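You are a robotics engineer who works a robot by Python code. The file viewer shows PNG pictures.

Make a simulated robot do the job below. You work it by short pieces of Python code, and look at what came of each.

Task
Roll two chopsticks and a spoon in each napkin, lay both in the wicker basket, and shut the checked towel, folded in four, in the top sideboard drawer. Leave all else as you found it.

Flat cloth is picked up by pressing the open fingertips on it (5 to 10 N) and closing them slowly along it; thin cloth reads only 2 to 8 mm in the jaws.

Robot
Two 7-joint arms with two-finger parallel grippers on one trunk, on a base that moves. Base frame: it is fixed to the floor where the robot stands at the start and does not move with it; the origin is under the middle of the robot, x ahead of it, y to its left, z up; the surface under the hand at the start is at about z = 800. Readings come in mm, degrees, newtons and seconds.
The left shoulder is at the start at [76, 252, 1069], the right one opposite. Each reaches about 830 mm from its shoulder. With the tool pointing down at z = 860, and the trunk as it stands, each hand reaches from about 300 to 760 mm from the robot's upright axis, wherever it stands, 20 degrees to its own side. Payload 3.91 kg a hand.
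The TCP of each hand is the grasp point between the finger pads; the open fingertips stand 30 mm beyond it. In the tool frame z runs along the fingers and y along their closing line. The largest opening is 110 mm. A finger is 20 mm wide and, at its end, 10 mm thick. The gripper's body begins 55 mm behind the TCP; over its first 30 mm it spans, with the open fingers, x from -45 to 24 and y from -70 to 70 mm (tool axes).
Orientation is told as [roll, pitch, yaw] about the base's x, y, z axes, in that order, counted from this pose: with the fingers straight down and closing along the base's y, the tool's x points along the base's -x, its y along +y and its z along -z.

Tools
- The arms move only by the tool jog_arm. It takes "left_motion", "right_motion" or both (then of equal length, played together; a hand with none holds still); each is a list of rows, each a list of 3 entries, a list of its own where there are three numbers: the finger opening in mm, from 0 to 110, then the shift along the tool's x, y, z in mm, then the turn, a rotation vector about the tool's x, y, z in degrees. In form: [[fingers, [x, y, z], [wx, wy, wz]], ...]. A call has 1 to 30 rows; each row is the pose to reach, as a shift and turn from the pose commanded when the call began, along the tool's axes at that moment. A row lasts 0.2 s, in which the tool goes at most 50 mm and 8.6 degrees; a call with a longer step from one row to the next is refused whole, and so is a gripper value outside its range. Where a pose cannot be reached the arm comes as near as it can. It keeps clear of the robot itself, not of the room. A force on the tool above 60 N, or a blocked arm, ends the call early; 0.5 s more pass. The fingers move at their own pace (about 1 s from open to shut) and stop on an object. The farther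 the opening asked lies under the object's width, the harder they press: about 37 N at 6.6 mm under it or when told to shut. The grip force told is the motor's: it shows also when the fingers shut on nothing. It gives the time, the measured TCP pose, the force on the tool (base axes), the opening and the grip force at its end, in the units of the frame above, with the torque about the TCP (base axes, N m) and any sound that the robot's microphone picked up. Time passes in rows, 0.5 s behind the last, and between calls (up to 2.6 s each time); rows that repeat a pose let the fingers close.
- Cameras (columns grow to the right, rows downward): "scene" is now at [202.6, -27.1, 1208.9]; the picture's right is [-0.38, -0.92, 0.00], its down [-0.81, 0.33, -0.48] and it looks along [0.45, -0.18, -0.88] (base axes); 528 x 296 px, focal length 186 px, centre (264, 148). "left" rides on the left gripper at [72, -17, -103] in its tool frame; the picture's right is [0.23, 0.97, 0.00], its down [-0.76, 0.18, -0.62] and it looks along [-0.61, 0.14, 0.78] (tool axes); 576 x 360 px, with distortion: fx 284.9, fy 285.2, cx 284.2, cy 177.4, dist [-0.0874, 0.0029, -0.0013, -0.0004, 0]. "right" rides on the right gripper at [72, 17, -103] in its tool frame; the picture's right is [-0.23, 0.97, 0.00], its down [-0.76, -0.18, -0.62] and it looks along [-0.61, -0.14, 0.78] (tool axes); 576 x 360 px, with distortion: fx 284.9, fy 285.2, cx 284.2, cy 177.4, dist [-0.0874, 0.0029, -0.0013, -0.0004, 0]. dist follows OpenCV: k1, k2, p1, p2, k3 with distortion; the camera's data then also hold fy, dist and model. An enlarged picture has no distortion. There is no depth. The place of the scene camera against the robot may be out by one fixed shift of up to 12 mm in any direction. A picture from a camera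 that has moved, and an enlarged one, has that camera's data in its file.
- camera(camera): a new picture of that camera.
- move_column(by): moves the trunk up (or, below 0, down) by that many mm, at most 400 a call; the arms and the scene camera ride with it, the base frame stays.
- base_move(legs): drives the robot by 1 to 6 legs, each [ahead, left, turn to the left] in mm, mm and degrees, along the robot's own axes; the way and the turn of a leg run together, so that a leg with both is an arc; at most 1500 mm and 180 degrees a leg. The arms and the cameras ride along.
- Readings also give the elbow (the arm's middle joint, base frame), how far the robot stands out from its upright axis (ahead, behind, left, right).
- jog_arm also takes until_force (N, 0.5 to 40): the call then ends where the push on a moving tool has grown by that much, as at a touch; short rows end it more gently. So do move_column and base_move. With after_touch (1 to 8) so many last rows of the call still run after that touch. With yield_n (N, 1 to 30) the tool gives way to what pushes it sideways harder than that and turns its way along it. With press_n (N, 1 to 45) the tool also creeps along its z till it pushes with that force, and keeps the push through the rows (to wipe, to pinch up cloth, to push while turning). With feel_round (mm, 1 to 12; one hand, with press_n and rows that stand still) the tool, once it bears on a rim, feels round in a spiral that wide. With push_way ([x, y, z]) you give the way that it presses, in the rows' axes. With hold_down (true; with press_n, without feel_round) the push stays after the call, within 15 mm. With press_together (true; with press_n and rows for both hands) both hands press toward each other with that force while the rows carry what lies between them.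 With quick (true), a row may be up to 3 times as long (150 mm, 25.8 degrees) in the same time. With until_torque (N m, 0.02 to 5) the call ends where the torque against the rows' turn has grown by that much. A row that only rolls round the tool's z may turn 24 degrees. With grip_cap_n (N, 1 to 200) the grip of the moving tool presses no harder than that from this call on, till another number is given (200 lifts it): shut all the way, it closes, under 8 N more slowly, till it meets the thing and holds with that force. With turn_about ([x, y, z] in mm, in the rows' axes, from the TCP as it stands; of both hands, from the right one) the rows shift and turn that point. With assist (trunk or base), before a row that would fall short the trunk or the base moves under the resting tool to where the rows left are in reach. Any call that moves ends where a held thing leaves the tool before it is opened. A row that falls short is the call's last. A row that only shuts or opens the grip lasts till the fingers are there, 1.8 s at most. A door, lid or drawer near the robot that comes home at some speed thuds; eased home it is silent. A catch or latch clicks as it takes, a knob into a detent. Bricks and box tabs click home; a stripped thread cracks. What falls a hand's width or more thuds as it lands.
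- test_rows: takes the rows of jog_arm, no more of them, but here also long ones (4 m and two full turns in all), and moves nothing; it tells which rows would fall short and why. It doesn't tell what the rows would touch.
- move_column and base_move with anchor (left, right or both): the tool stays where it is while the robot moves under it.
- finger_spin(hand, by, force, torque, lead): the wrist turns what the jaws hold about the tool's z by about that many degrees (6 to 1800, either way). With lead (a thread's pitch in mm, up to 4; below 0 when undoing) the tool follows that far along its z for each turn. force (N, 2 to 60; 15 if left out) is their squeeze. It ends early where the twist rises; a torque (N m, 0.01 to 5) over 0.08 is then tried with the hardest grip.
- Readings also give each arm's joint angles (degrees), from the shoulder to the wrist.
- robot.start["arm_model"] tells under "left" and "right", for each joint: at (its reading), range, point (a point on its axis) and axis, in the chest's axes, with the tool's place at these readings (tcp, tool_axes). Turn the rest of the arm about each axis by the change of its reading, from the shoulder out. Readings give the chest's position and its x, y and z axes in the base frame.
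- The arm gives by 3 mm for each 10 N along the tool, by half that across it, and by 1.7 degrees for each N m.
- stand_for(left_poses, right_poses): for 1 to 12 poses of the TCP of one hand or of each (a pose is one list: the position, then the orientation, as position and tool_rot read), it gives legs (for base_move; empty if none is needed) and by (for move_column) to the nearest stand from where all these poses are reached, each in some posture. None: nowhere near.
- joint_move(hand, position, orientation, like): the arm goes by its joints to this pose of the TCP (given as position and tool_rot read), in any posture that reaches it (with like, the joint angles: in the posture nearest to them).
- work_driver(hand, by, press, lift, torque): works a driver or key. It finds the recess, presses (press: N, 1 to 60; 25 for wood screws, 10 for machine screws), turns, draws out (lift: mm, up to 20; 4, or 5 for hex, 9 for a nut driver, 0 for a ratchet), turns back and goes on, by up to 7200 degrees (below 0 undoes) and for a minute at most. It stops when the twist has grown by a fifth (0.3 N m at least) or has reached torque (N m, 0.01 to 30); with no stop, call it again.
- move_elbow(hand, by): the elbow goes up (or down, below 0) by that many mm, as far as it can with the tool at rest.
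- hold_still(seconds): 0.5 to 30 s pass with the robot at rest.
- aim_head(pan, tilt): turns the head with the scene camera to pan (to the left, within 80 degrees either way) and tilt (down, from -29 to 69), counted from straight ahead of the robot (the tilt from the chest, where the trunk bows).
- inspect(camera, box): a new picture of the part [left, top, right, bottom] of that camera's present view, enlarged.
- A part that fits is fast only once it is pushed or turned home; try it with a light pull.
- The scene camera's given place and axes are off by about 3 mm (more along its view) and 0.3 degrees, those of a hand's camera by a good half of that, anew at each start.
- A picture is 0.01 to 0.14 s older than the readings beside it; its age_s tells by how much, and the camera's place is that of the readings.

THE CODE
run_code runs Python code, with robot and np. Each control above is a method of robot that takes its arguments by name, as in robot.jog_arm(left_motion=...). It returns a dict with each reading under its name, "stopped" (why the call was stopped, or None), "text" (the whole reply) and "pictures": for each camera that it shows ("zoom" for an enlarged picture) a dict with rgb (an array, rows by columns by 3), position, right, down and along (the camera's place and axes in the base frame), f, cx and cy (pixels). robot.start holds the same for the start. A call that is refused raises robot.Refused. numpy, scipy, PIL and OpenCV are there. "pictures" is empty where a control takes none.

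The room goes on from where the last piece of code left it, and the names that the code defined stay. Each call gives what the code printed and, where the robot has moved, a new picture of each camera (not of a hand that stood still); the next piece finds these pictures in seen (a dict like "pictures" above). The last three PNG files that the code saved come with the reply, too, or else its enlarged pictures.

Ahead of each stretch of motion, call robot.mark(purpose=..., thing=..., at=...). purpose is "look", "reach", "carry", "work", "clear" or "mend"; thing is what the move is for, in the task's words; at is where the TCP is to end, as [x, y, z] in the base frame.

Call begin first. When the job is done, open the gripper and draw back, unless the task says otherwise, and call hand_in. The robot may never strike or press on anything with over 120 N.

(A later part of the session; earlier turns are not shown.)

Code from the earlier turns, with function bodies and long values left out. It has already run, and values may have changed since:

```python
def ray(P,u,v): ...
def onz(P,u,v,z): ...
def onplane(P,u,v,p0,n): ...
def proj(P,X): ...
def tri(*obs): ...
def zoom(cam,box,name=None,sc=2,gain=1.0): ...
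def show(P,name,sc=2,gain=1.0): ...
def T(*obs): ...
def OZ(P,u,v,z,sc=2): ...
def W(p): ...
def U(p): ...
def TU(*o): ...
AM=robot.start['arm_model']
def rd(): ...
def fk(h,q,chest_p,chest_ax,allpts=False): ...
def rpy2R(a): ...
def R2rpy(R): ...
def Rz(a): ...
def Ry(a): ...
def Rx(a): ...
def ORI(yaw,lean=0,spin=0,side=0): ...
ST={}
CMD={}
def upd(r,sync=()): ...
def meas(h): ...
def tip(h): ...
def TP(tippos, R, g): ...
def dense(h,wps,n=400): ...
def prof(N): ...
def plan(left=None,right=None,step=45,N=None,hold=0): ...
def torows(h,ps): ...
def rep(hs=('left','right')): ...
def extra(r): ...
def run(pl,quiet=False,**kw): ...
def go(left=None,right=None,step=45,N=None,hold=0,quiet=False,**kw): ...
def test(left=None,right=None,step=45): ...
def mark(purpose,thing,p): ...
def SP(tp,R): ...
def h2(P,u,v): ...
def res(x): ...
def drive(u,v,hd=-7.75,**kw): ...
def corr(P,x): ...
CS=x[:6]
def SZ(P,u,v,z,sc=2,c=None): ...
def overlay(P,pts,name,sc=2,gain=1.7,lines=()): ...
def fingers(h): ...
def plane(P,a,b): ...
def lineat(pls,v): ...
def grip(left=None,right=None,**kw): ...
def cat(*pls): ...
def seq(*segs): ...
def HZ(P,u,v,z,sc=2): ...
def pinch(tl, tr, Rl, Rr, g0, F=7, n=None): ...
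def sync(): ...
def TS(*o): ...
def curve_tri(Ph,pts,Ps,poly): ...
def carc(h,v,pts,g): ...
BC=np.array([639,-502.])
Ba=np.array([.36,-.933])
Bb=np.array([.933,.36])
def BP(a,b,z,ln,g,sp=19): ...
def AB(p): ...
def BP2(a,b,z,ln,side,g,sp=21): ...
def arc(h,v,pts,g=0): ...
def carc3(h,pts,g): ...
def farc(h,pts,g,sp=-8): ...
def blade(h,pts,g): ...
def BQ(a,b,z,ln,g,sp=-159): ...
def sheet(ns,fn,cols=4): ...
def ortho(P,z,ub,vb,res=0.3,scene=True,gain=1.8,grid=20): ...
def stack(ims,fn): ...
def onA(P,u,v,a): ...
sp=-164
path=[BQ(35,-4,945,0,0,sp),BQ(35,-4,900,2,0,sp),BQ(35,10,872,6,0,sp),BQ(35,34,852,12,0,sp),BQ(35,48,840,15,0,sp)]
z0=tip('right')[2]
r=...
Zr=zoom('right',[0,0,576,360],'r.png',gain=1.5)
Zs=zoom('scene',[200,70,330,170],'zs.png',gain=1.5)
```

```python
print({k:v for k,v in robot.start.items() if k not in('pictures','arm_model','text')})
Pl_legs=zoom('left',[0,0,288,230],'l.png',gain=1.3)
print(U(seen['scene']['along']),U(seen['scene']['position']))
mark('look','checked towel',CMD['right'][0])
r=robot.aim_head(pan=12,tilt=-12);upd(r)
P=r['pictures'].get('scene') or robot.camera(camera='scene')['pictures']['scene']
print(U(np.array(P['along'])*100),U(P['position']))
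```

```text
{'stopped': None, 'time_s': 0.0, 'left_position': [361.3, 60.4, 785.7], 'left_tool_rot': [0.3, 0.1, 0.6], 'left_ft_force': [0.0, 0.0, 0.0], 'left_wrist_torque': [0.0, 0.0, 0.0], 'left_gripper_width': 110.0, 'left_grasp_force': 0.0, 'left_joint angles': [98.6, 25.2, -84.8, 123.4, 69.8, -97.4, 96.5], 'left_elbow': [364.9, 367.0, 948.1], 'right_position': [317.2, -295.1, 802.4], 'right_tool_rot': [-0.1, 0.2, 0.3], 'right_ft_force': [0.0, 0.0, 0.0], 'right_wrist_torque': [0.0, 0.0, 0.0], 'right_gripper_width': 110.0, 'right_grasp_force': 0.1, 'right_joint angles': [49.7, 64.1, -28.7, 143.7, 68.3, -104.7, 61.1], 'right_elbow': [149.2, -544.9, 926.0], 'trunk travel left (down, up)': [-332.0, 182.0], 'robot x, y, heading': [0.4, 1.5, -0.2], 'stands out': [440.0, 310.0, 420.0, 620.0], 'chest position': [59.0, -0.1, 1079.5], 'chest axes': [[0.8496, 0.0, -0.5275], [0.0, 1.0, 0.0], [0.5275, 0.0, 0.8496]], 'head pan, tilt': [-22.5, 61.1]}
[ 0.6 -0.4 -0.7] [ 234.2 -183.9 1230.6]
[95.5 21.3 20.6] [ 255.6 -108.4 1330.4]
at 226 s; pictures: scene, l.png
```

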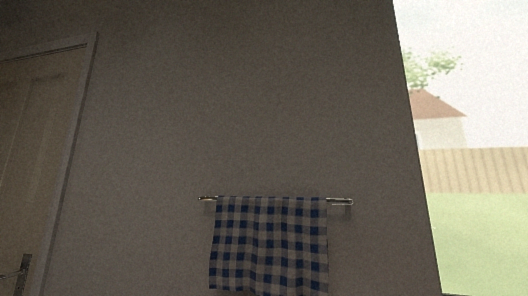

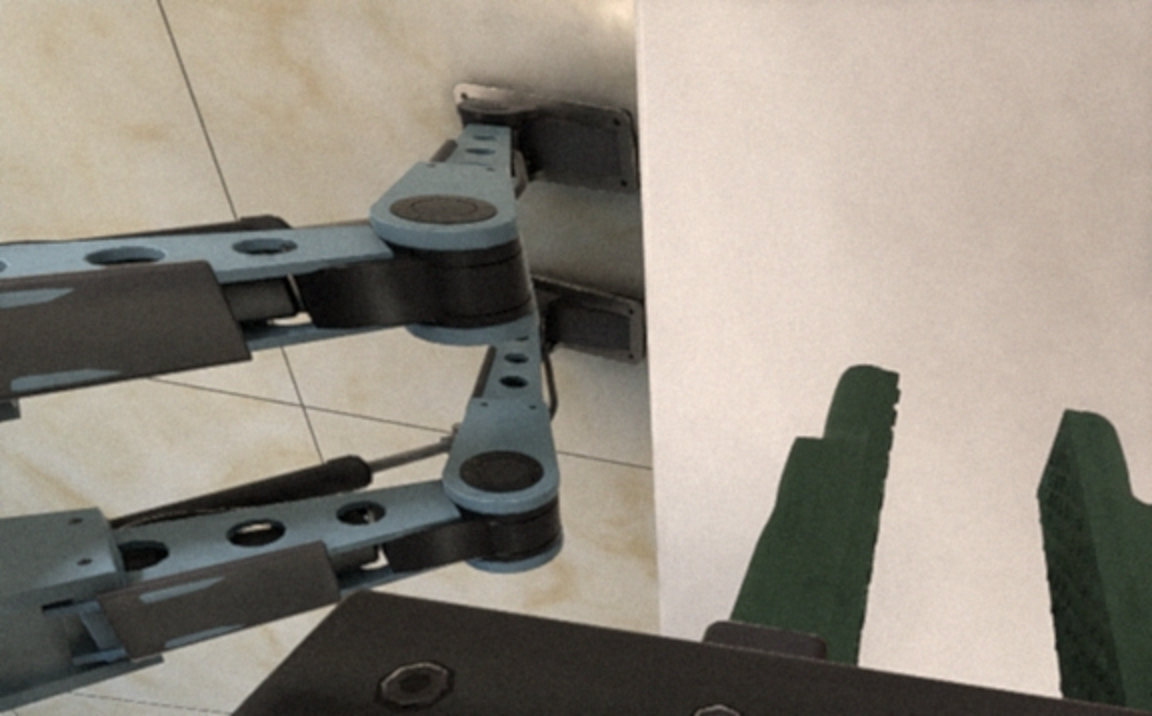

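```python
P=Pl_legs
for nm,x,y in(('Lheel',457,86),('Ltoe o',633,110),('Ltoe i',637,192),('Rtoe i',642,303),('Rtoe o',645,360)): print(nm,HZ(P,x,y,15))
def onV(P,x,y,v):
    p0=HZ(P,x,y,0);p1=HZ(P,x,y,800);t=(v-p0[1])/(p1[1]-p0[1]);return (p0+t*(p1-p0)).round()
for v in(20,40,60,80): print('Lknee outer',onV(P,443,208,v),onV(P,515,212,v),'thigh front',onV(P,100,330,v-45))
for v in(-200,-220,-240): print('Rknee inner',onV(P,500,470,v),onV(P,558,475,v))
for v in(-40,-60,-80): print('Lknee inner',onV(P,470,325,v))
```

```text
Lheel [-76.2   9.   15. ]
Ltoe o [119.6  31.4  15. ]
Ltoe i [121.4 -59.   15. ]
Rtoe i [ 123.7 -201.    15. ]
Rtoe o [ 125.7 -284.2   15. ]
Lknee outer [114.  20. 414.] [154.  20. 388.] thigh front [ 15. -25. 604.]
Lknee outer [144.  40. 466.] [181.  40. 441.] thigh front [ 47.  -5. 634.]
Lknee outer [173.  60. 517.] [207.  60. 495.] thigh front [ 79.  15. 664.]
Lknee outer [203.  80. 568.] [233.  80. 549.] thigh front [111.  35. 694.]
Rknee inner [ 137. -200.  437.] [ 184. -200.  428.]
Rknee inner [ 122. -220.  412.] [ 171. -220.  402.]
Rknee inner [ 108. -240.  386.] [ 159. -240.  376.]
Lknee inner [154. -40. 475.]
Lknee inner [133. -60. 438.]
Lknee inner [112. -80. 401.]
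at 226 s; pictures: none, as the robot has not moved
```

```python
def SG(h,psi=40,rot=0,pitch=15):
    s=1 if h=='left' else -1
    f=np.array([np.sin(np.radians(psi)),-s*np.cos(np.radians(psi)),0]);x=np.array([0,0,-1.]);y=np.cross(f,x)
    return Ry(rot)@Rx(-s*pitch)@np.array([x,y,f]).T
print(SG('left').round(2),SG('left',rot=90).round(2),SG('right',rot=90).round(2))
vc=12
Lp=[SP([765,135,1095],SG('left')),SP([560,135,1150],SG('left',rot=50)),SP([410,135,1300],SG('left',rot=90)),SP([660,135,1035],SG('left',rot=90)),SP([430,135,815],SG('left',rot=90))]
Rp=[SP([752,-112,1095],SG('right')),SP([560,-112,1150],SG('right',rot=50)),SP([410,-112,1300],SG('right',rot=90)),SP([660,-112,1035],SG('right',rot=90)),SP([430,-112,815],SG('right',rot=90))]
print(robot.stand_for(left_poses=Lp,right_poses=Rp)['text'])
```

```text
[[ 0.    0.77  0.64]
 [-0.26  0.62 -0.74]
 [-0.97 -0.17  0.2 ]] [[-0.97 -0.17  0.2 ]
 [-0.26  0.62 -0.74]
 [-0.   -0.77 -0.64]] [[-0.97  0.17  0.2 ]
 [ 0.26  0.62  0.74]
 [-0.    0.77 -0.64]]
legs: [[75.0, 150.0, 0.0]]
by: 100.0
at 226 s; pictures: scene
```

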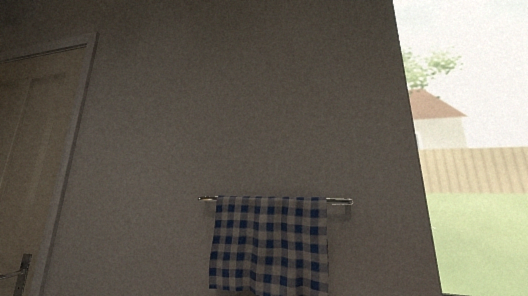

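```python
print(AM['left']['range']); print(ST['chest axes'],ST['chest position'])
for i in range(5): print(i,robot.stand_for(left_poses=[Lp[i]],right_poses=[Rp[i]])['text'].replace('\n',' '))
```

```text
[[-66.0, 170.0], [-23.0, 147.0], [-147.0, 147.0], [2.0, 144.0], [-164.0, 164.0], [-115.0, 115.0], [-172.0, 172.0]]
[[0.8422, -0.1068, -0.5285], [0.1258, 0.9921, 0.0], [0.5243, -0.0665, 0.8489]] [66.9, -139.9, 1078.4]
0 legs: [[75.0, 0.0, 0.0]] by: 0.0
1 legs: [] by: 0.0
2 legs: [] by: 0.0
3 legs: [[75.0, 0.0, 0.0]] by: 0.0
4 legs: [] by: 0.0
at 226 s; pictures: scene
```

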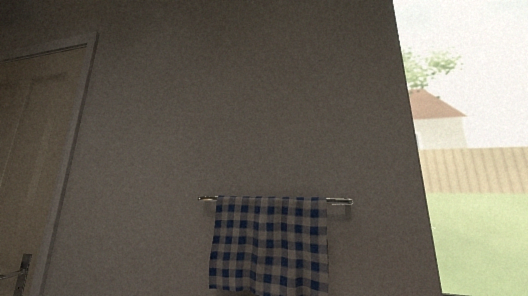

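```python
wr=[TP([652,-528,972],ORI(-62,12,0,4),56),TP([640,-470,1035],ORI(-25,48,0,22),54),TP([675,-345,1100],SG('right'),50)]
wl=[TP([540,160,970],ORI(-65,35,0,-15),40),TP([675,85,1100],SG('left'),50)]
r=test(wl,wr,step=45)
```

```text
19 rows: every row is in reach
at 226 s; pictures: scene
```

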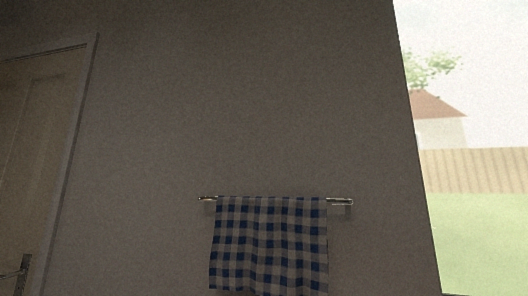

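```python
def hull(h,p,R,g):
    s=-1 if h=='left' else 1
    pts=[(x,y*(g/2+k),30,0) for x in(-10,10) for y in(-1,1) for k in(0,10)]
    pts+=[(x,y,z,0) for x in(-45,24) for y in(-62,0,62) for z in(-55,-85,-110)]
    pts+=[(72,17*s,-103,24),(0,0,-140,45),(0,0,-190,58)]
    A=np.array(pts,float);return p+A[:,:3]@R.T,A[:,3]
def dbox(X,lo,hi): return np.linalg.norm(np.maximum(np.maximum(np.array(lo)-X,X-np.array(hi)),0),axis=1)
def clear(h,ps,fing=True):
    out={}
    for i,(p,R,g) in enumerate(ps):
        X,rad=hull(h,p,R,g)
        if not fing: X,rad=X[8:],rad[8:]
        Q=np.c_[(X[:,:2]-BC)@np.array([Ba,Bb]).T,X[:,2]]
        d={'wall':812-X[:,0],'table':dbox(X,(393,-735,0),(812,590,800)),'sill':dbox(X,(742,-2000,966),(900,-355,990)),
           'teapot':np.linalg.norm(X-[705,428,870],axis=1)-80,'handle':np.linalg.norm(X-[692,330,870],axis=1)-45,
           'rail':dbox(X,(752,-200,1322),(812,225,1338)),
           'basket':np.min([dbox(Q,lo,hi) for lo,hi in(((-165,-120,800),(-150,120,938)),((150,-120,800),(165,120,938)),((-165,-120,800),(165,-100,938)),((-165,100,800),(165,120,938)))],axis=0)}
        for k,v in d.items():
            m=float((v-rad).min())
            if k not in out or m<out[k][0]: out[k]=(round(m),i)
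    return {k:v for k,v in out.items() if v[0]<120}
pl=plan(wl,wr,45)
for h in pl: print(h,clear(h,pl[h]))
```

```text
left {'wall': (110, 18), 'table': (105, 0)}
right {'wall': (89, 0), 'sill': (44, 0), 'basket': (54, 0)}
at 226 s; pictures: none, as the robot has not moved
```

```python
mark('reach','checked towel',[613,-225,1094])
r=run(pl)
r=drive(-15,12)
r=robot.aim_head(pan=0,tilt=22);upd(r)
Zs=zoom('scene',[164,40,364,200],'zs.png',gain=1.4);Zs['hd']=ST['robot x, y, heading'][2]
Zr=zoom('right',[0,0,576,360],'r.png',gain=1.3)
Zl=zoom('left',[0,0,576,360],'l.png',gain=1.3)
```

```text
>> left joints allow a turn about the tool's z of: [140.0, -240.0] | right joints allow a turn about the tool's z of: [240.0, -140.0]
left: tip [ 675.2   85.  1100.1] dcmd [ 0.  -0.1  0.1] F [1.4 0.3 2.6] w 49.0 g 0.1 elbow [273.7 391.5 971. ] q [87.3, 57.0, -45.0, 101.9, 141.5, -14.8, -53.6]
right: tip [ 674.9 -344.5 1099.1] dcmd [ 0.   0.4 -0.8] F [-0.9 -1.3 -0.4] w 49.8 g 0.0 elbow [ 277.2 -642.4  950.8] q [80.8, 55.0, -35.5, 102.5, 128.3, -18.7, -43.3]
t 230.7 stopped None chest [66.9, -140.3, 1077.6]
base [-14.1  13.2   0. ] -7.8 [680.0, 310.0, 600.0, 600.0]
left: tip [ 635.4  222.4 1100.5] dcmd [0. 0. 0.] F [ 1.5 -0.1  2.7] w 49.0 g 0.2 elbow [236.5 532.8 971. ] q [87.3, 57.0, -45.0, 101.9, 141.5, -14.8, -53.5]
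right: tip [ 631.6 -207.3 1098.8] dcmd [0. 0. 0.] F [-1.6 -1.  -0.8] w 49.8 g 0.1 elbow [ 231.7 -501.3  951. ] q [80.9, 55.1, -35.6, 102.5, 128.3, -18.6, -43.2]
t 232.7 stopped None chest [45.0, 6.1, 1077.8]
at 234 s; pictures: scene, right, left, zs.png, r.png, l.png
```

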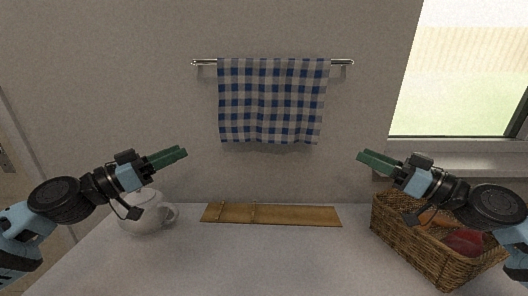

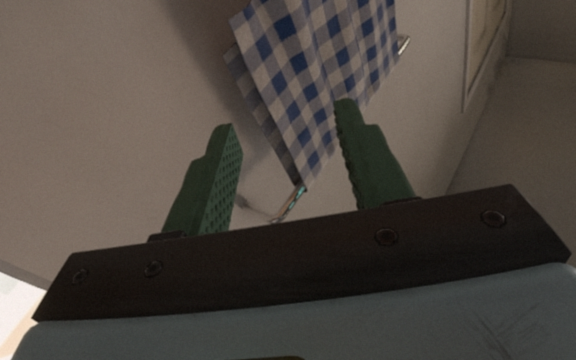

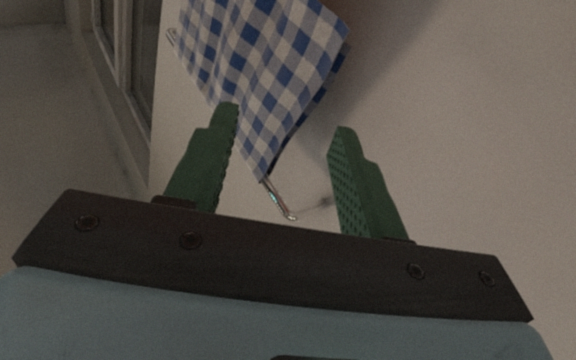

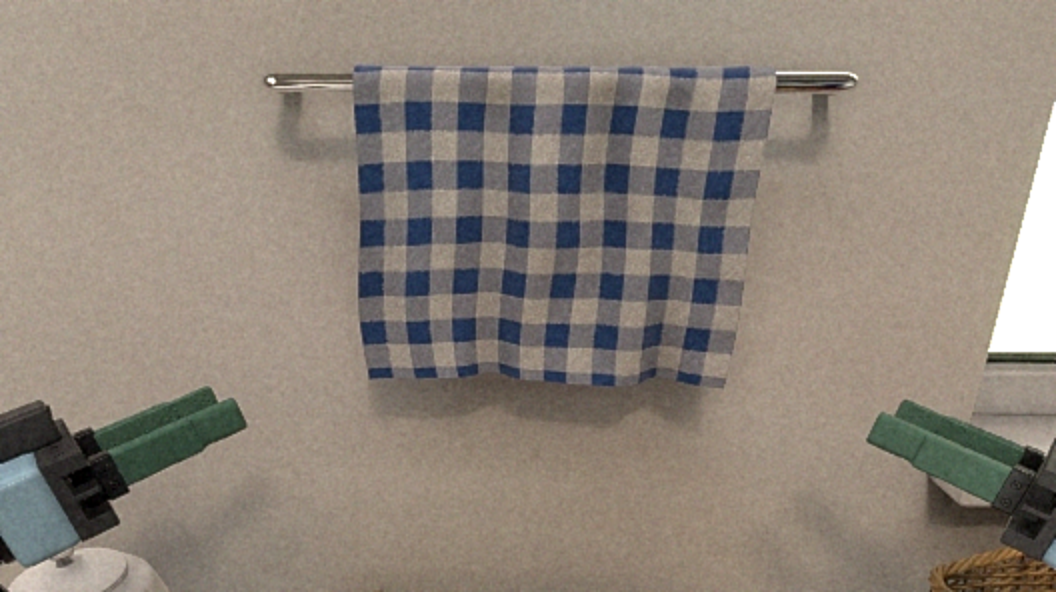

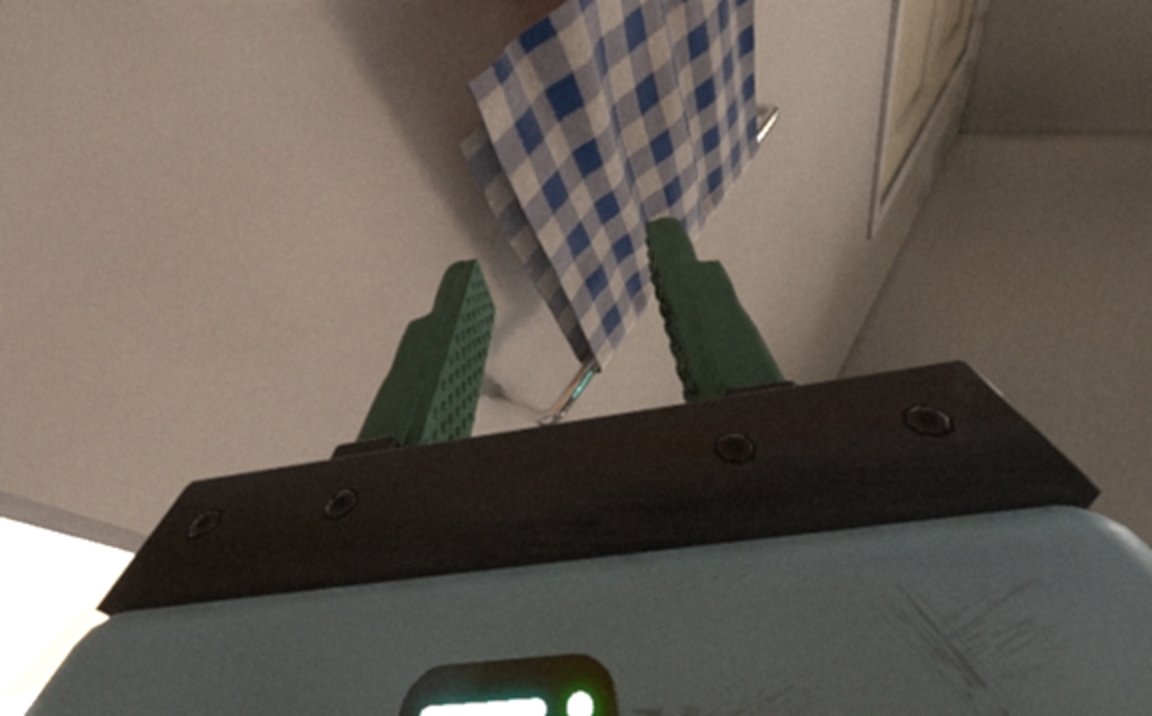

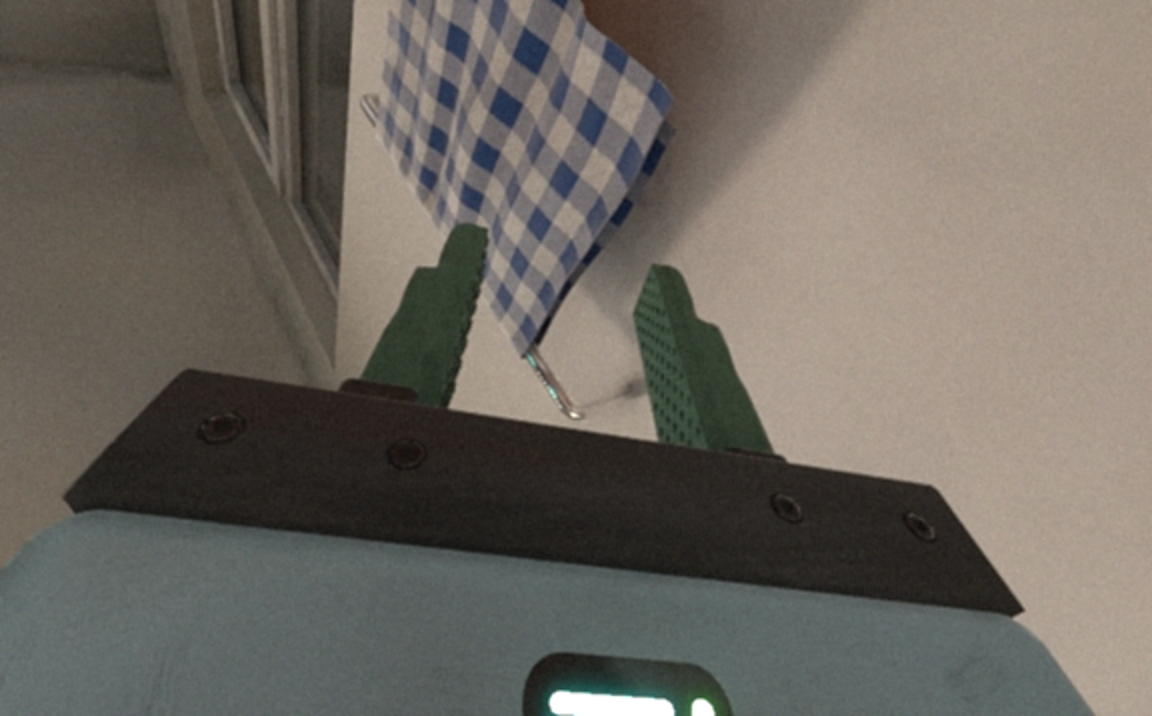

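```python
Zr1=zoom('right',[190,0,330,120],'r.png',gain=1.6)
Zl1=zoom('left',[250,0,390,120],'l.png',gain=1.6)
```

```text
at 234 s; pictures: r.png, l.png
```

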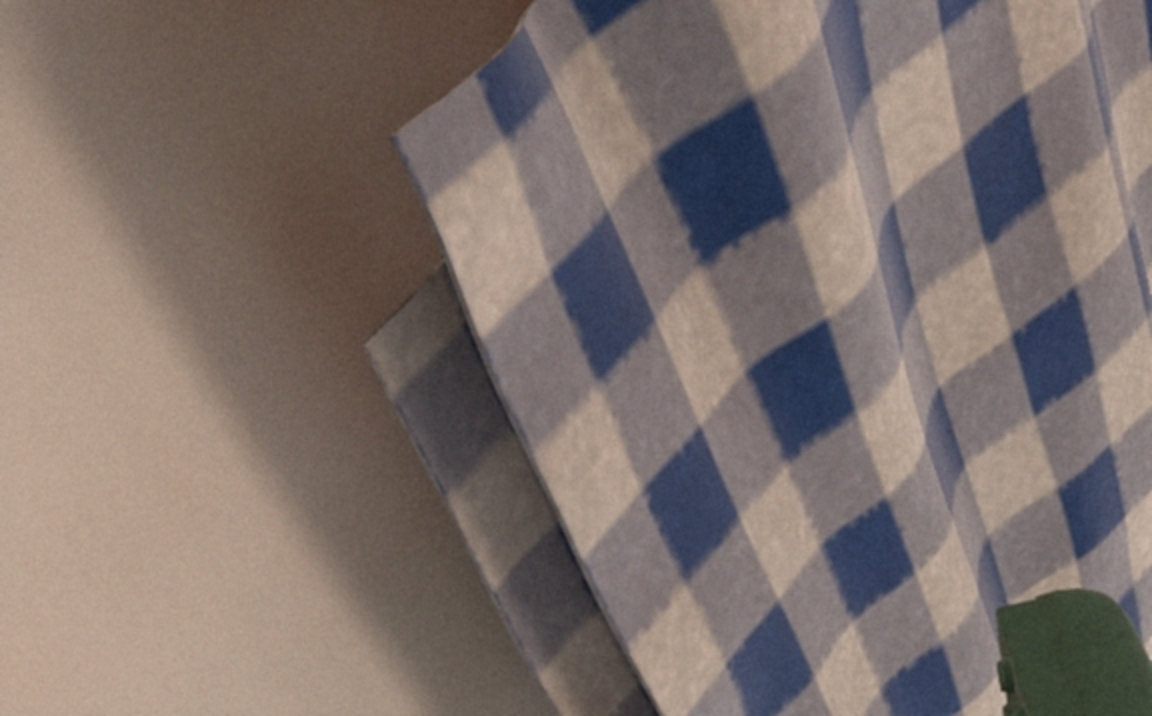

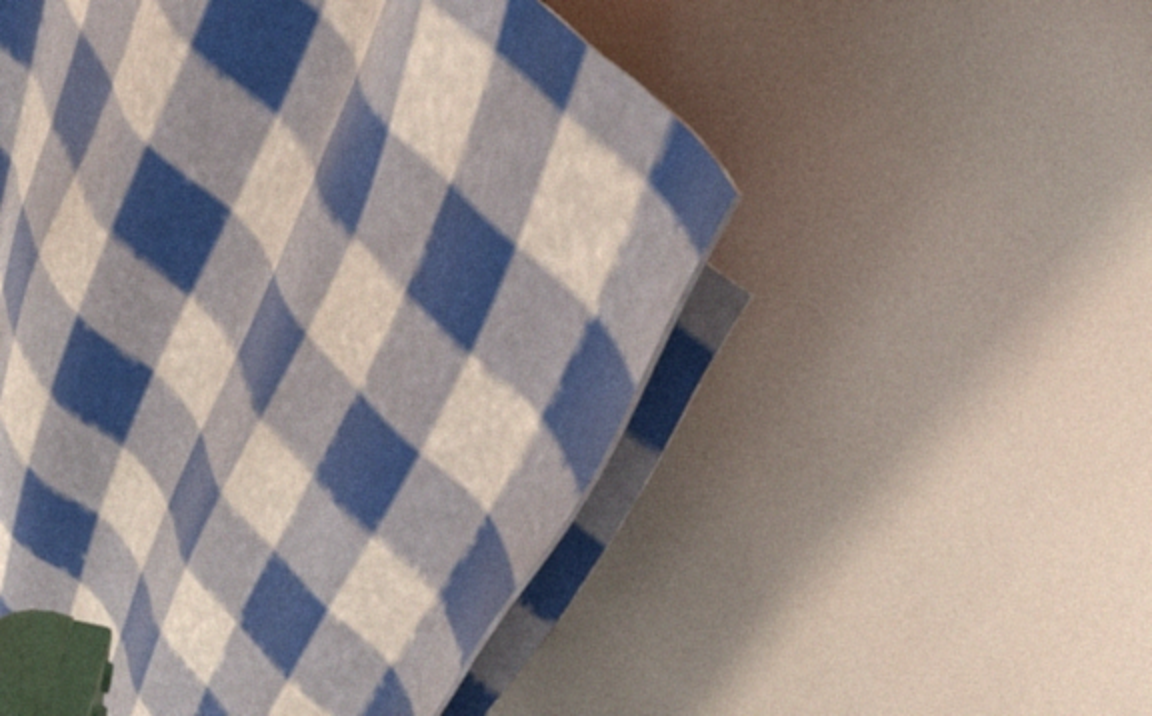

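```python
ZsT=Zs;Cs=corr(ZsT,CS)
Zsl=zoom('scene',[205,120,255,155],'zsl.png',gain=1.6);Zsl['hd']=-7.8
Zsr=zoom('scene',[290,120,340,155],'zsr.png',gain=1.6);Zsr['hd']=-7.8
print('FL',TU((Cs,368,380),(Zl1,740,194)),'raw',TU((ZsT,368,380),(Zl1,740,194)))
print('FR',TU((Cs,724,388),(Zr1,394,137)),'raw',TU((ZsT,724,388),(Zr1,394,137)))
print('TL',TU((Cs,354,68),(Zl,524,356)),'TR',TU((Cs,777,68),(Zr,602,372)))
def onV(P,x,y,v):
    p0=HZ(P,x,y,1200);p1=HZ(P,x,y,1100);t=(v-p0[1])/(p1[1]-p0[1]);return (p0+t*(p1-p0)).round()
for v in(150,160,170): print('BL',onV(Zl1,752,296,v))
for v in(-130,-140,-150): print('BR',onV(Zr1,366,345,v))
```

```text
FL (array([ 745.4,  157.1, 1080.2]), [3.7, 3.7]) raw (array([ 751.5,  147.8, 1076.8]), [3.8, 3.8])
FR (array([ 740.2, -129.9, 1077.4]), [3.2, 3.2]) raw (array([ 729.8, -136.6, 1073.3]), [2.4, 2.4])
TL (array([ 754.3,  148. , 1312.1]), [4.3, 4.3]) TR (array([ 747. , -141.2, 1314.3]), [2.5, 2.5])
BL [ 770.  150. 1096.]
BL [ 754.  160. 1089.]
BL [ 737.  170. 1083.]
BR [ 772. -130. 1106.]
BR [ 755. -140. 1099.]
BR [ 739. -150. 1092.]
at 234 s; pictures: zsl.png, zsr.png
```

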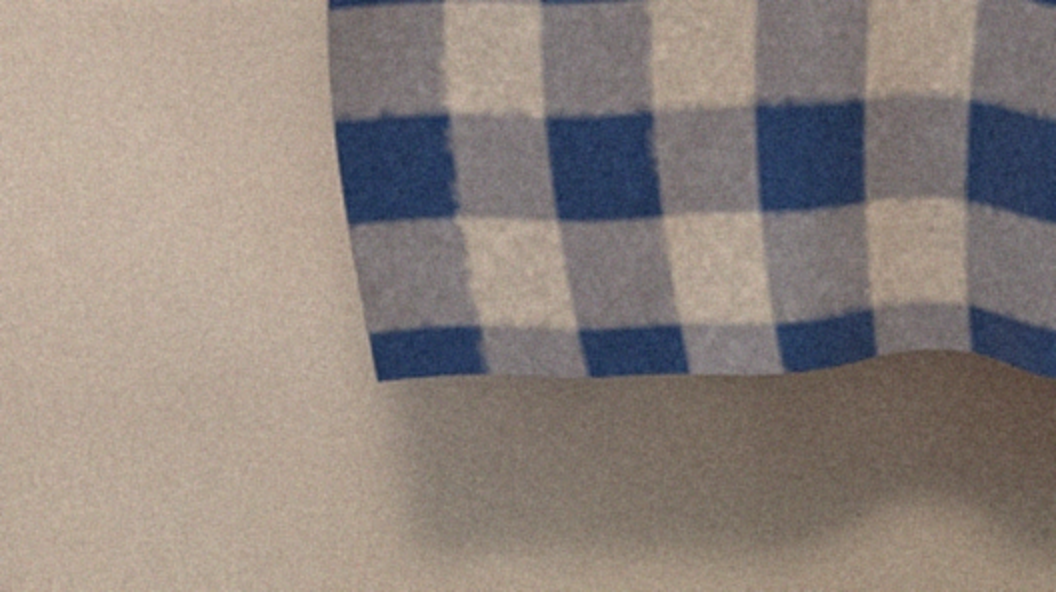

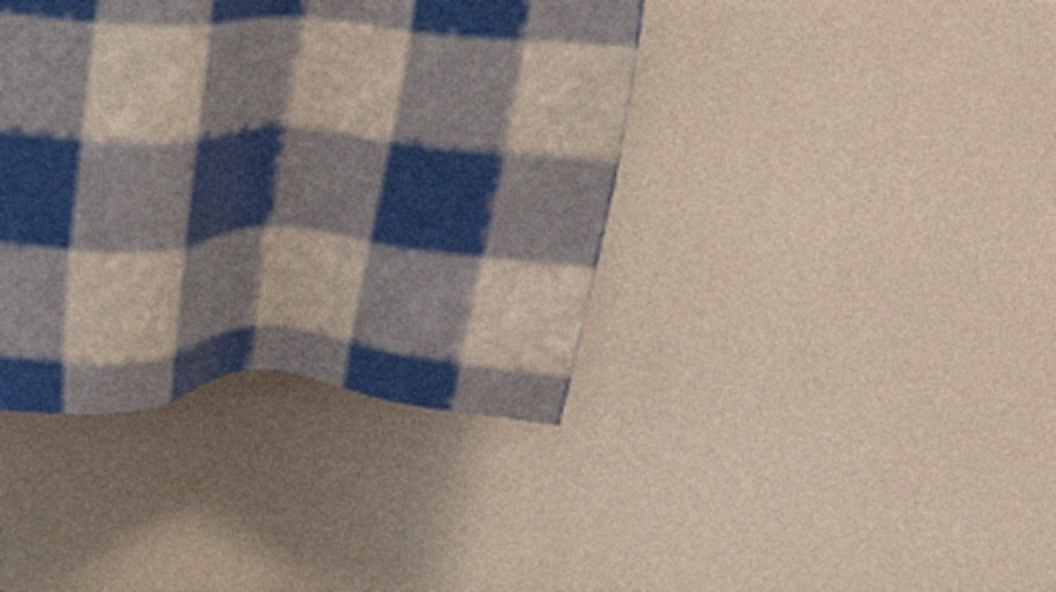

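```python
FL=np.array([746,155,1079.]);FR=np.array([738,-131,1077.])
RL,RR=SG('left'),SG('right')
def hg(h,C,df,dy,dz,g,R=None):
    # tip placed df along the fingers past corner C, dy toward the wall along the closing line, dz up
    R=SG(h) if R is None else R
    y=R[:,1]*np.sign(R[0,1])
    return TP(C+df*R[:,2]+dy*y+[0,0,dz],R,g)
wl=[hg('left',FL,-22,-18,2,50)];wr=[hg('right',FR,-22,-14,4,50)]
pl=plan(wl,wr,35)
for h in pl: print(h,clear(h,pl[h]),pl[h][-1][0].round())
mark('reach','checked towel',wr[0][0])
r=run(pl)
Zr2=zoom('right',[190,30,390,180],'r.png',gain=1.6)
Zl2=zoom('left',[190,30,390,180],'l.png',gain=1.6)
Zs=zoom('scene',[184,100,364,180],'zs.png',gain=1.5);Zs['hd']=-7.8
```

```text
left {'wall': (67, 4), 'teapot': (97, 4), 'handle': (99, 4)} [ 699.  182. 1074.]
right {'wall': (72, 4), 'sill': (111, 4), 'basket': (50, 4)} [ 694. -161. 1073.]
  >> left joints allow a turn about the tool's z of: [130.0, -250.0] | right joints allow a turn about the tool's z of: [250.0, -130.0]
left: tip [ 717.6  161.  1079.2] dcmd [-0.4  0.9 -0.4] F [1.5 0.5 3. ] w 49.0 g 0.1 elbow [309.6 453.8 949.2] q [92.4, 38.0, -46.6, 82.9, 131.5, -18.7, -54.2]
right: tip [ 713.4 -137.9 1079.7] dcmd [0.3 0.7 0.7] F [-1.3 -1.4 -0.9] w 49.8 g 0.1 elbow [ 306.7 -421.4  933.1] q [88.8, 36.6, -40.2, 84.1, 121.7, -21.5, -47.6]
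t 236.3 stopped None chest [44.9, 7.3, 1077.1]
at 236 s; pictures: scene, right, left, r.png, l.png, zs.png
```

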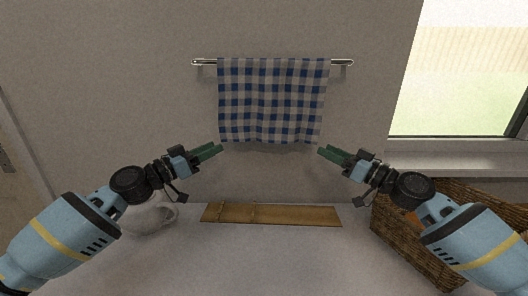

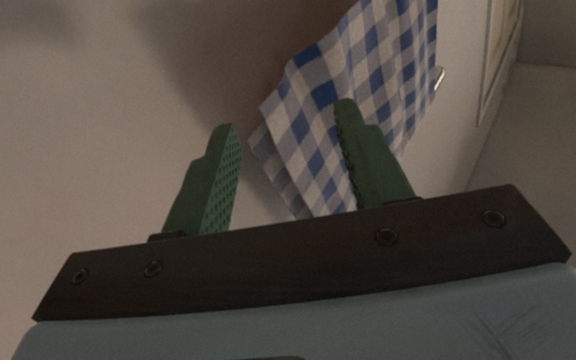

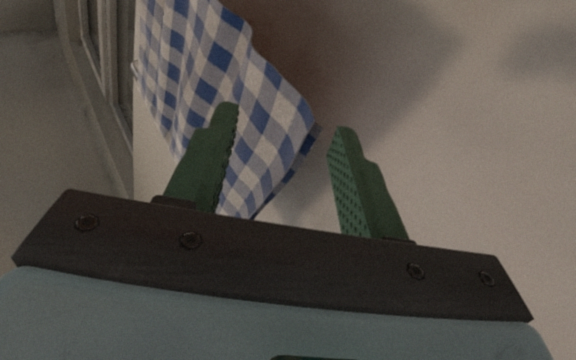

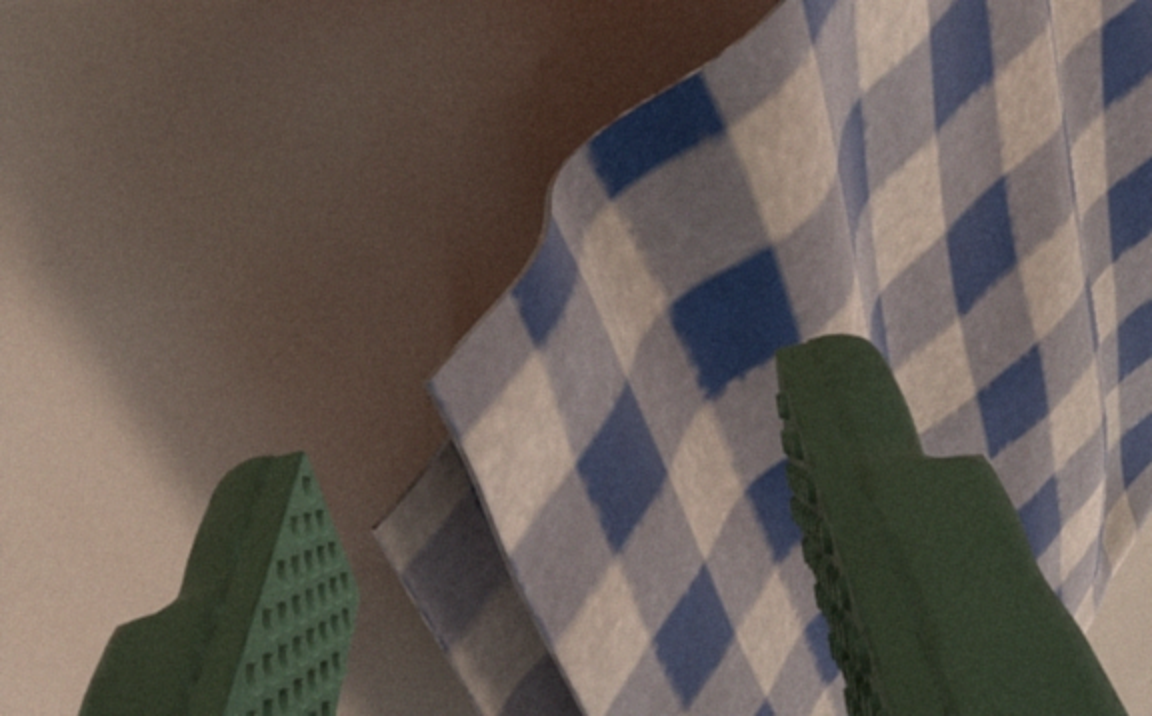

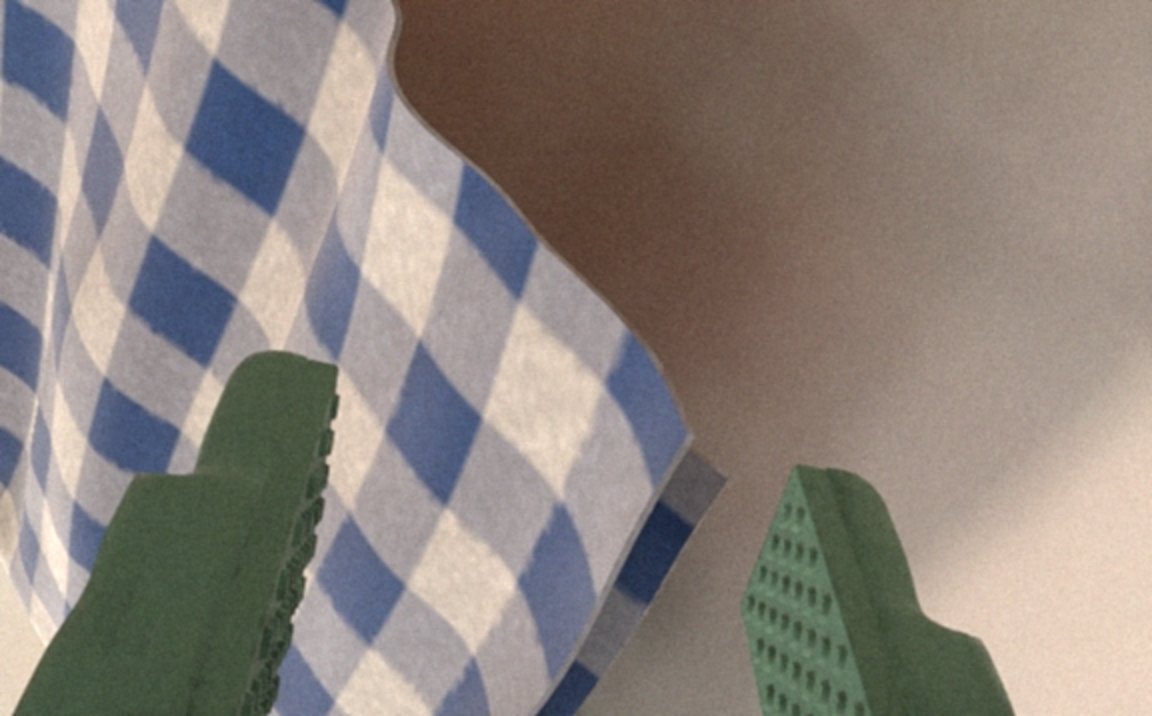

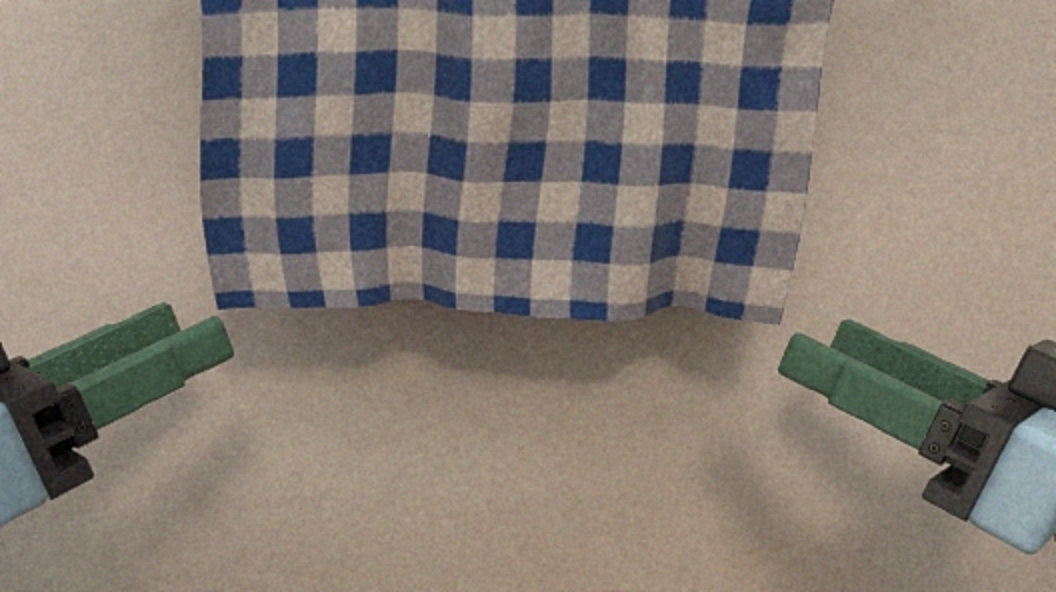

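```python
def tool(h,X):
    p,R=meas(h);return ((np.array(X)-p)@R-[0,0,30]).round(1)
obs={'FL':('left',(Zl1,740,194),(Zl2,692,436)),'BL':('left',(Zl1,752,296),(Zl2,728,480)),
     'L1':('left',(Zl1,676,117),(Zl2,631,328)),'L2':('left',(Zl1,587,44),(Zl2,540,238)),'Le2':('left',(Zl1,637,385),(Zl2,592,600)),
     'FR':('right',(Zr1,394,137),(Zr2,427,383)),'BR':('right',(Zr1,366,345),(Zr2,374,530)),
     'R1':('right',(Zr1,476,73),(Zr2,511,290)),'R2':('right',(Zr1,524,24),(Zr2,549,220))}
TC={}
for k,(h,*o) in obs.items():
    X,e=TU(*o);TC[k]=X;print(k,X,e,'tool',tool(h,X))
# fingertip corners as the hand camera sees them, against the model
for h,P,cs in(('left',Zl2,(((797,465),(10,24.5)),((742,610),(-10,24.5)),((337,366),(10,-24.5)))),('right',Zr2,(((303,452),(10,-24.9)),((358,597),(-10,-24.9)),((778,350),(10,24.9))))):
    p,R=meas(h)
    for (x,y),(a,b) in cs: print(h,(x,y),(proj(P,W(p+R@[a,b,30]))*2+.5).round())
Cs=corr(Zs,CS)
print('scene check FL',TU((Cs,218,309),(Zl2,692,436)),'FR',TU((Cs,780,324),(Zr2,427,383)))
for h,(x,y),(a,b) in(('left',(222,318),(-10,-24.5)),('right',(793,334),(-10,24.9))):
    p,R=meas(h);print(h,(x,y),(proj(Cs,W(p+R@[a,b,30]))*2+.5).round())
```

```text
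FL [ 739.   159.4 1075.1] [0.6, 0.6] tool [ 4.4 16.1 14.1]
BL [ 762.6  154.9 1092.6] [0.5, 0.5] tool [-11.3  28.4  36.1]
L1 [ 743.9  140.1 1075.3] [0.6, 0.6] tool [ 9.2  7.8 31.6]
L2 [ 742.   121.2 1075.8] [0.7, 0.7] tool [13.6 -5.5 44.5]
Le2 [ 736.4  161.8 1103.1] [0.3, 0.3] tool [-23.2  10.9  16.2]
FR [ 736.1 -131.  1073.5] [0.4, 0.4] tool [  7.9 -14.1  18.4]
BR [ 761.9 -136.2 1101.8] [0.2, 0.2] tool [-20.7 -32.4  36.9]
R1 [ 737.6 -111.8 1075.2] [0.3, 0.3] tool [11.2 -3.  33.9]
R2 [ 742.5  -96.3 1076.3] [0.7, 0.7] tool [14.2  3.  48.7]
left (797, 465) [784. 464.]
left (742, 610) [729. 607.]
left (337, 366) [352. 370.]
right (303, 452) [321. 456.]
right (358, 597) [376. 600.]
right (778, 350) [762. 361.]
scene check FL (array([ 747.5,  156.6, 1082.2]), [1.9, 1.9]) FR (array([ 740.9, -130.1, 1078.1]), [2.2, 2.2])
left (222, 318) [215. 326.]
right (793, 334) [795. 332.]
at 236 s; pictures: none, as the robot has not moved
```

```python
def rel(h,d,g):
    p,R=meas(h);return (p+R@np.array(d,float),CMD[h][1],g)
wl=[rel('left',(-4,-2,20),50),rel('left',(-8,-3,36),46)];wr=[rel('right',(-2,1,22),50),rel('right',(-5,2,41),46)]
mark('reach','checked towel',wr[-1][0])
r=run(seq(dict(left=wl,right=wr,N=4),('g',{'left':0,'right':0})))
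Zr3=zoom('right',[190,30,390,180],'r.png',gain=1.6)
Zl3=zoom('left',[190,30,390,180],'l.png',gain=1.6)
Zs=zoom('scene',[184,100,364,180],'zs.png',gain=1.5);Zs['hd']=-7.8
```

```text
>> left joints allow a turn about the tool's z of: [130.0, -250.0] | right joints allow a turn about the tool's z of: [250.0, -130.0]
left: tip [ 738.3  136.1 1095. ] dcmd [-0.2  1.5  0.3] F [1.1 0.2 3.1] w 2.0 g 37.1 elbow [331.1 428.5 962.1] q [96.7, 33.2, -48.6, 77.1, 129.8, -18.9, -53.1]
right: tip [ 738.1 -107.3 1094.1] dcmd [-0.1  0.3  1. ] F [-1.3 -1.6 -1. ] w 2.0 g 36.6 elbow [ 332.1 -393.8  950.9] q [94.4, 31.4, -44.1, 77.3, 121.9, -20.9, -48.3]
t 238.2 stopped None chest [44.9, 7.5, 1078.4]
at 239 s; pictures: scene, right, left, r.png, l.png, zs.png
```

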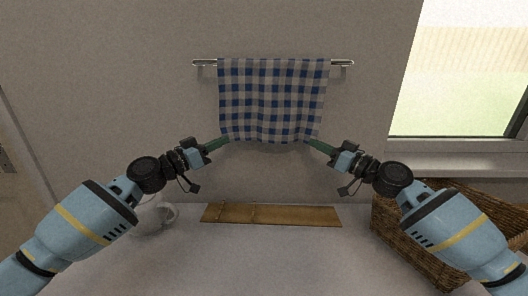

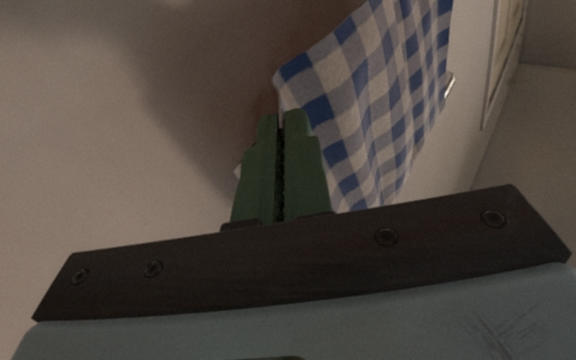

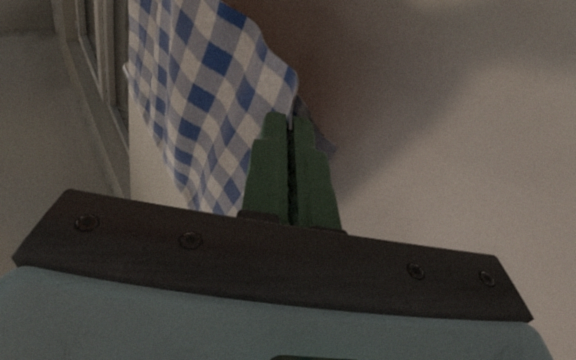

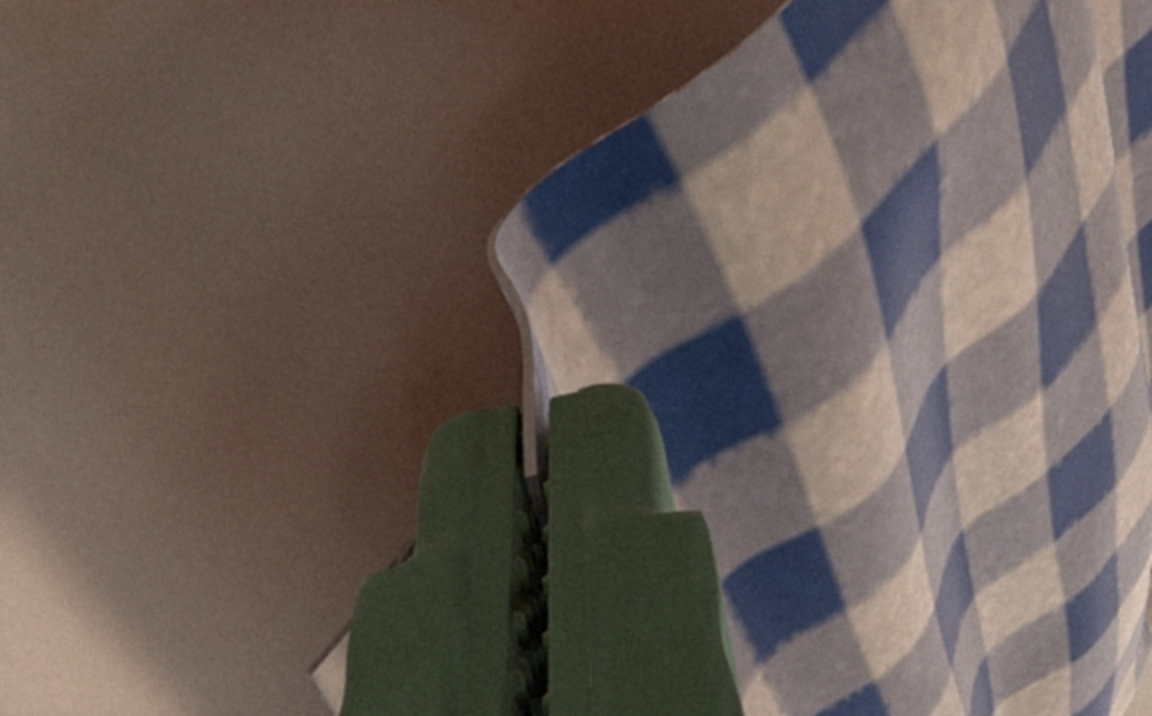

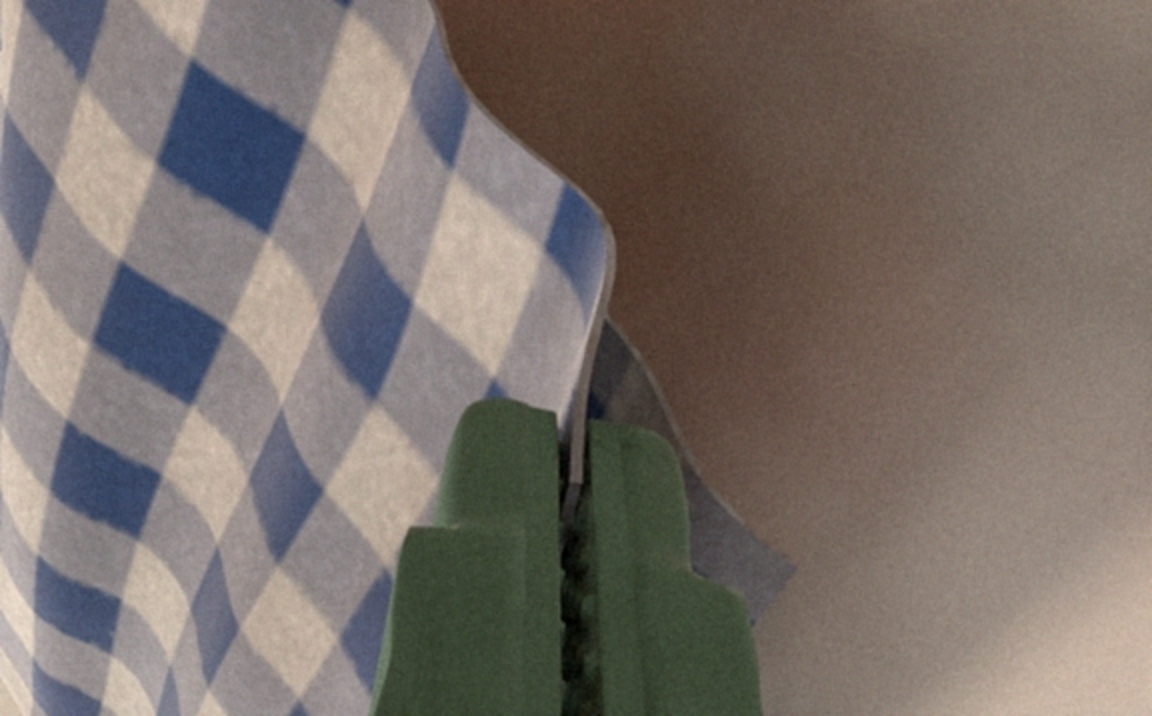

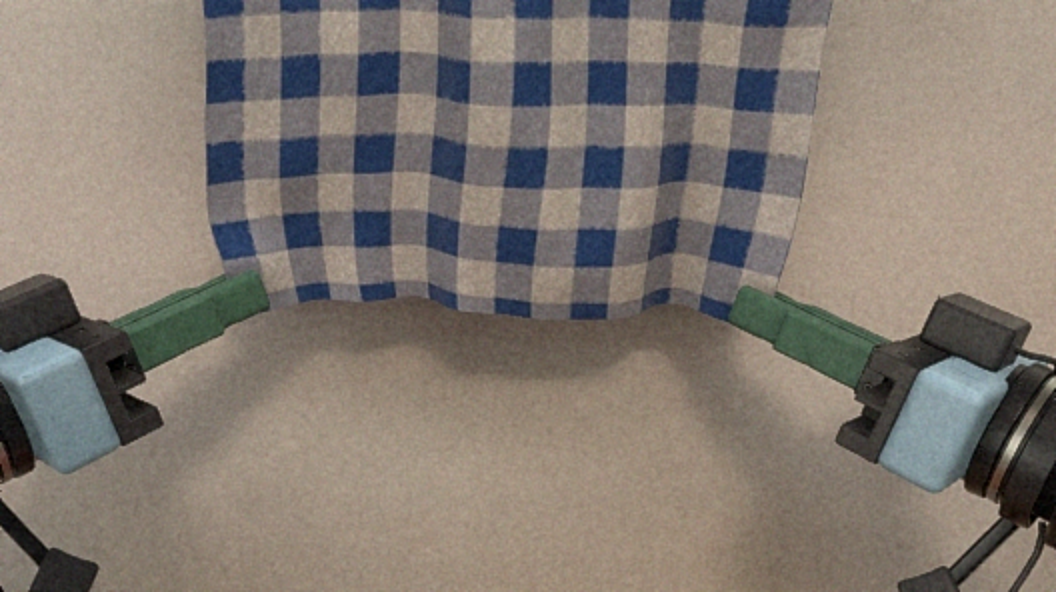

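```python
VC=14
def TW(u,z,rot,half,g=0,vc=None,psi=40,pitch=15):
    vc=VC if vc is None else vc
    return TP([u,vc+half,z],SG('left',psi,rot,pitch),g),TP([u,vc-half,z],SG('right',psi,rot,pitch),g)
def two(ws): return [w[0] for w in ws],[w[1] for w in ws]
wl,wr=two([TW(650,1095,22,127),TW(540,1170,50,130),TW(440,1250,75,131),TW(360,1275,90,131)])
r=test(wl,wr,45)
pl=plan(wl,wr,45)
for h in pl: print(h,clear(h,pl[h]))
```

```text
13 rows: every row is in reach
left {'wall': (83, 0)}
right {'wall': (83, 0), 'basket': (83, 0)}
at 239 s; pictures: scene
```

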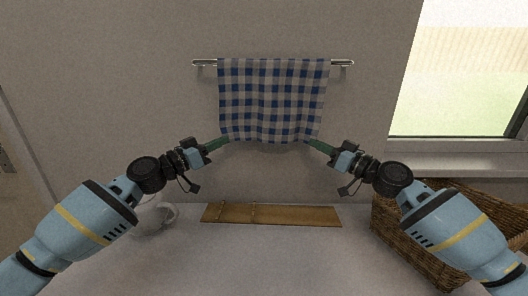

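```python
mark('carry','checked towel',wr[-1][0])
r=go(wl,wr,step=36)
Zs=zoom('scene',[0,0,528,296],'zs.png',gain=1.3);Zs['hd']=-7.8
```

```text
>> left joints allow a turn about the tool's z of: [280.0, -90.0] | right joints allow a turn about the tool's z of: [90.0, -280.0]
left: tip [ 359.9  146.  1275.1] dcmd [-0.1  1.   0.1] F [1.1 0.3 0.6] w 2.0 g 36.8 elbow [ 226.   518.2 1209.2] q [159.4, 54.1, -68.8, 105.7, 136.4, -78.6, 87.9]
right: tip [ 359.7 -116.8 1275.9] dcmd [-0.2  0.2  0.9] F [-0.9 -0.6  0. ] w 2.0 g 37.2 elbow [ 227.4 -490.8 1211. ] q [159.8, 53.8, -69.1, 105.6, 136.6, -78.5, 87.9]
t 242.5 stopped None chest [45.0, 7.4, 1078.5]
at 243 s; pictures: scene, right, left, zs.png
```

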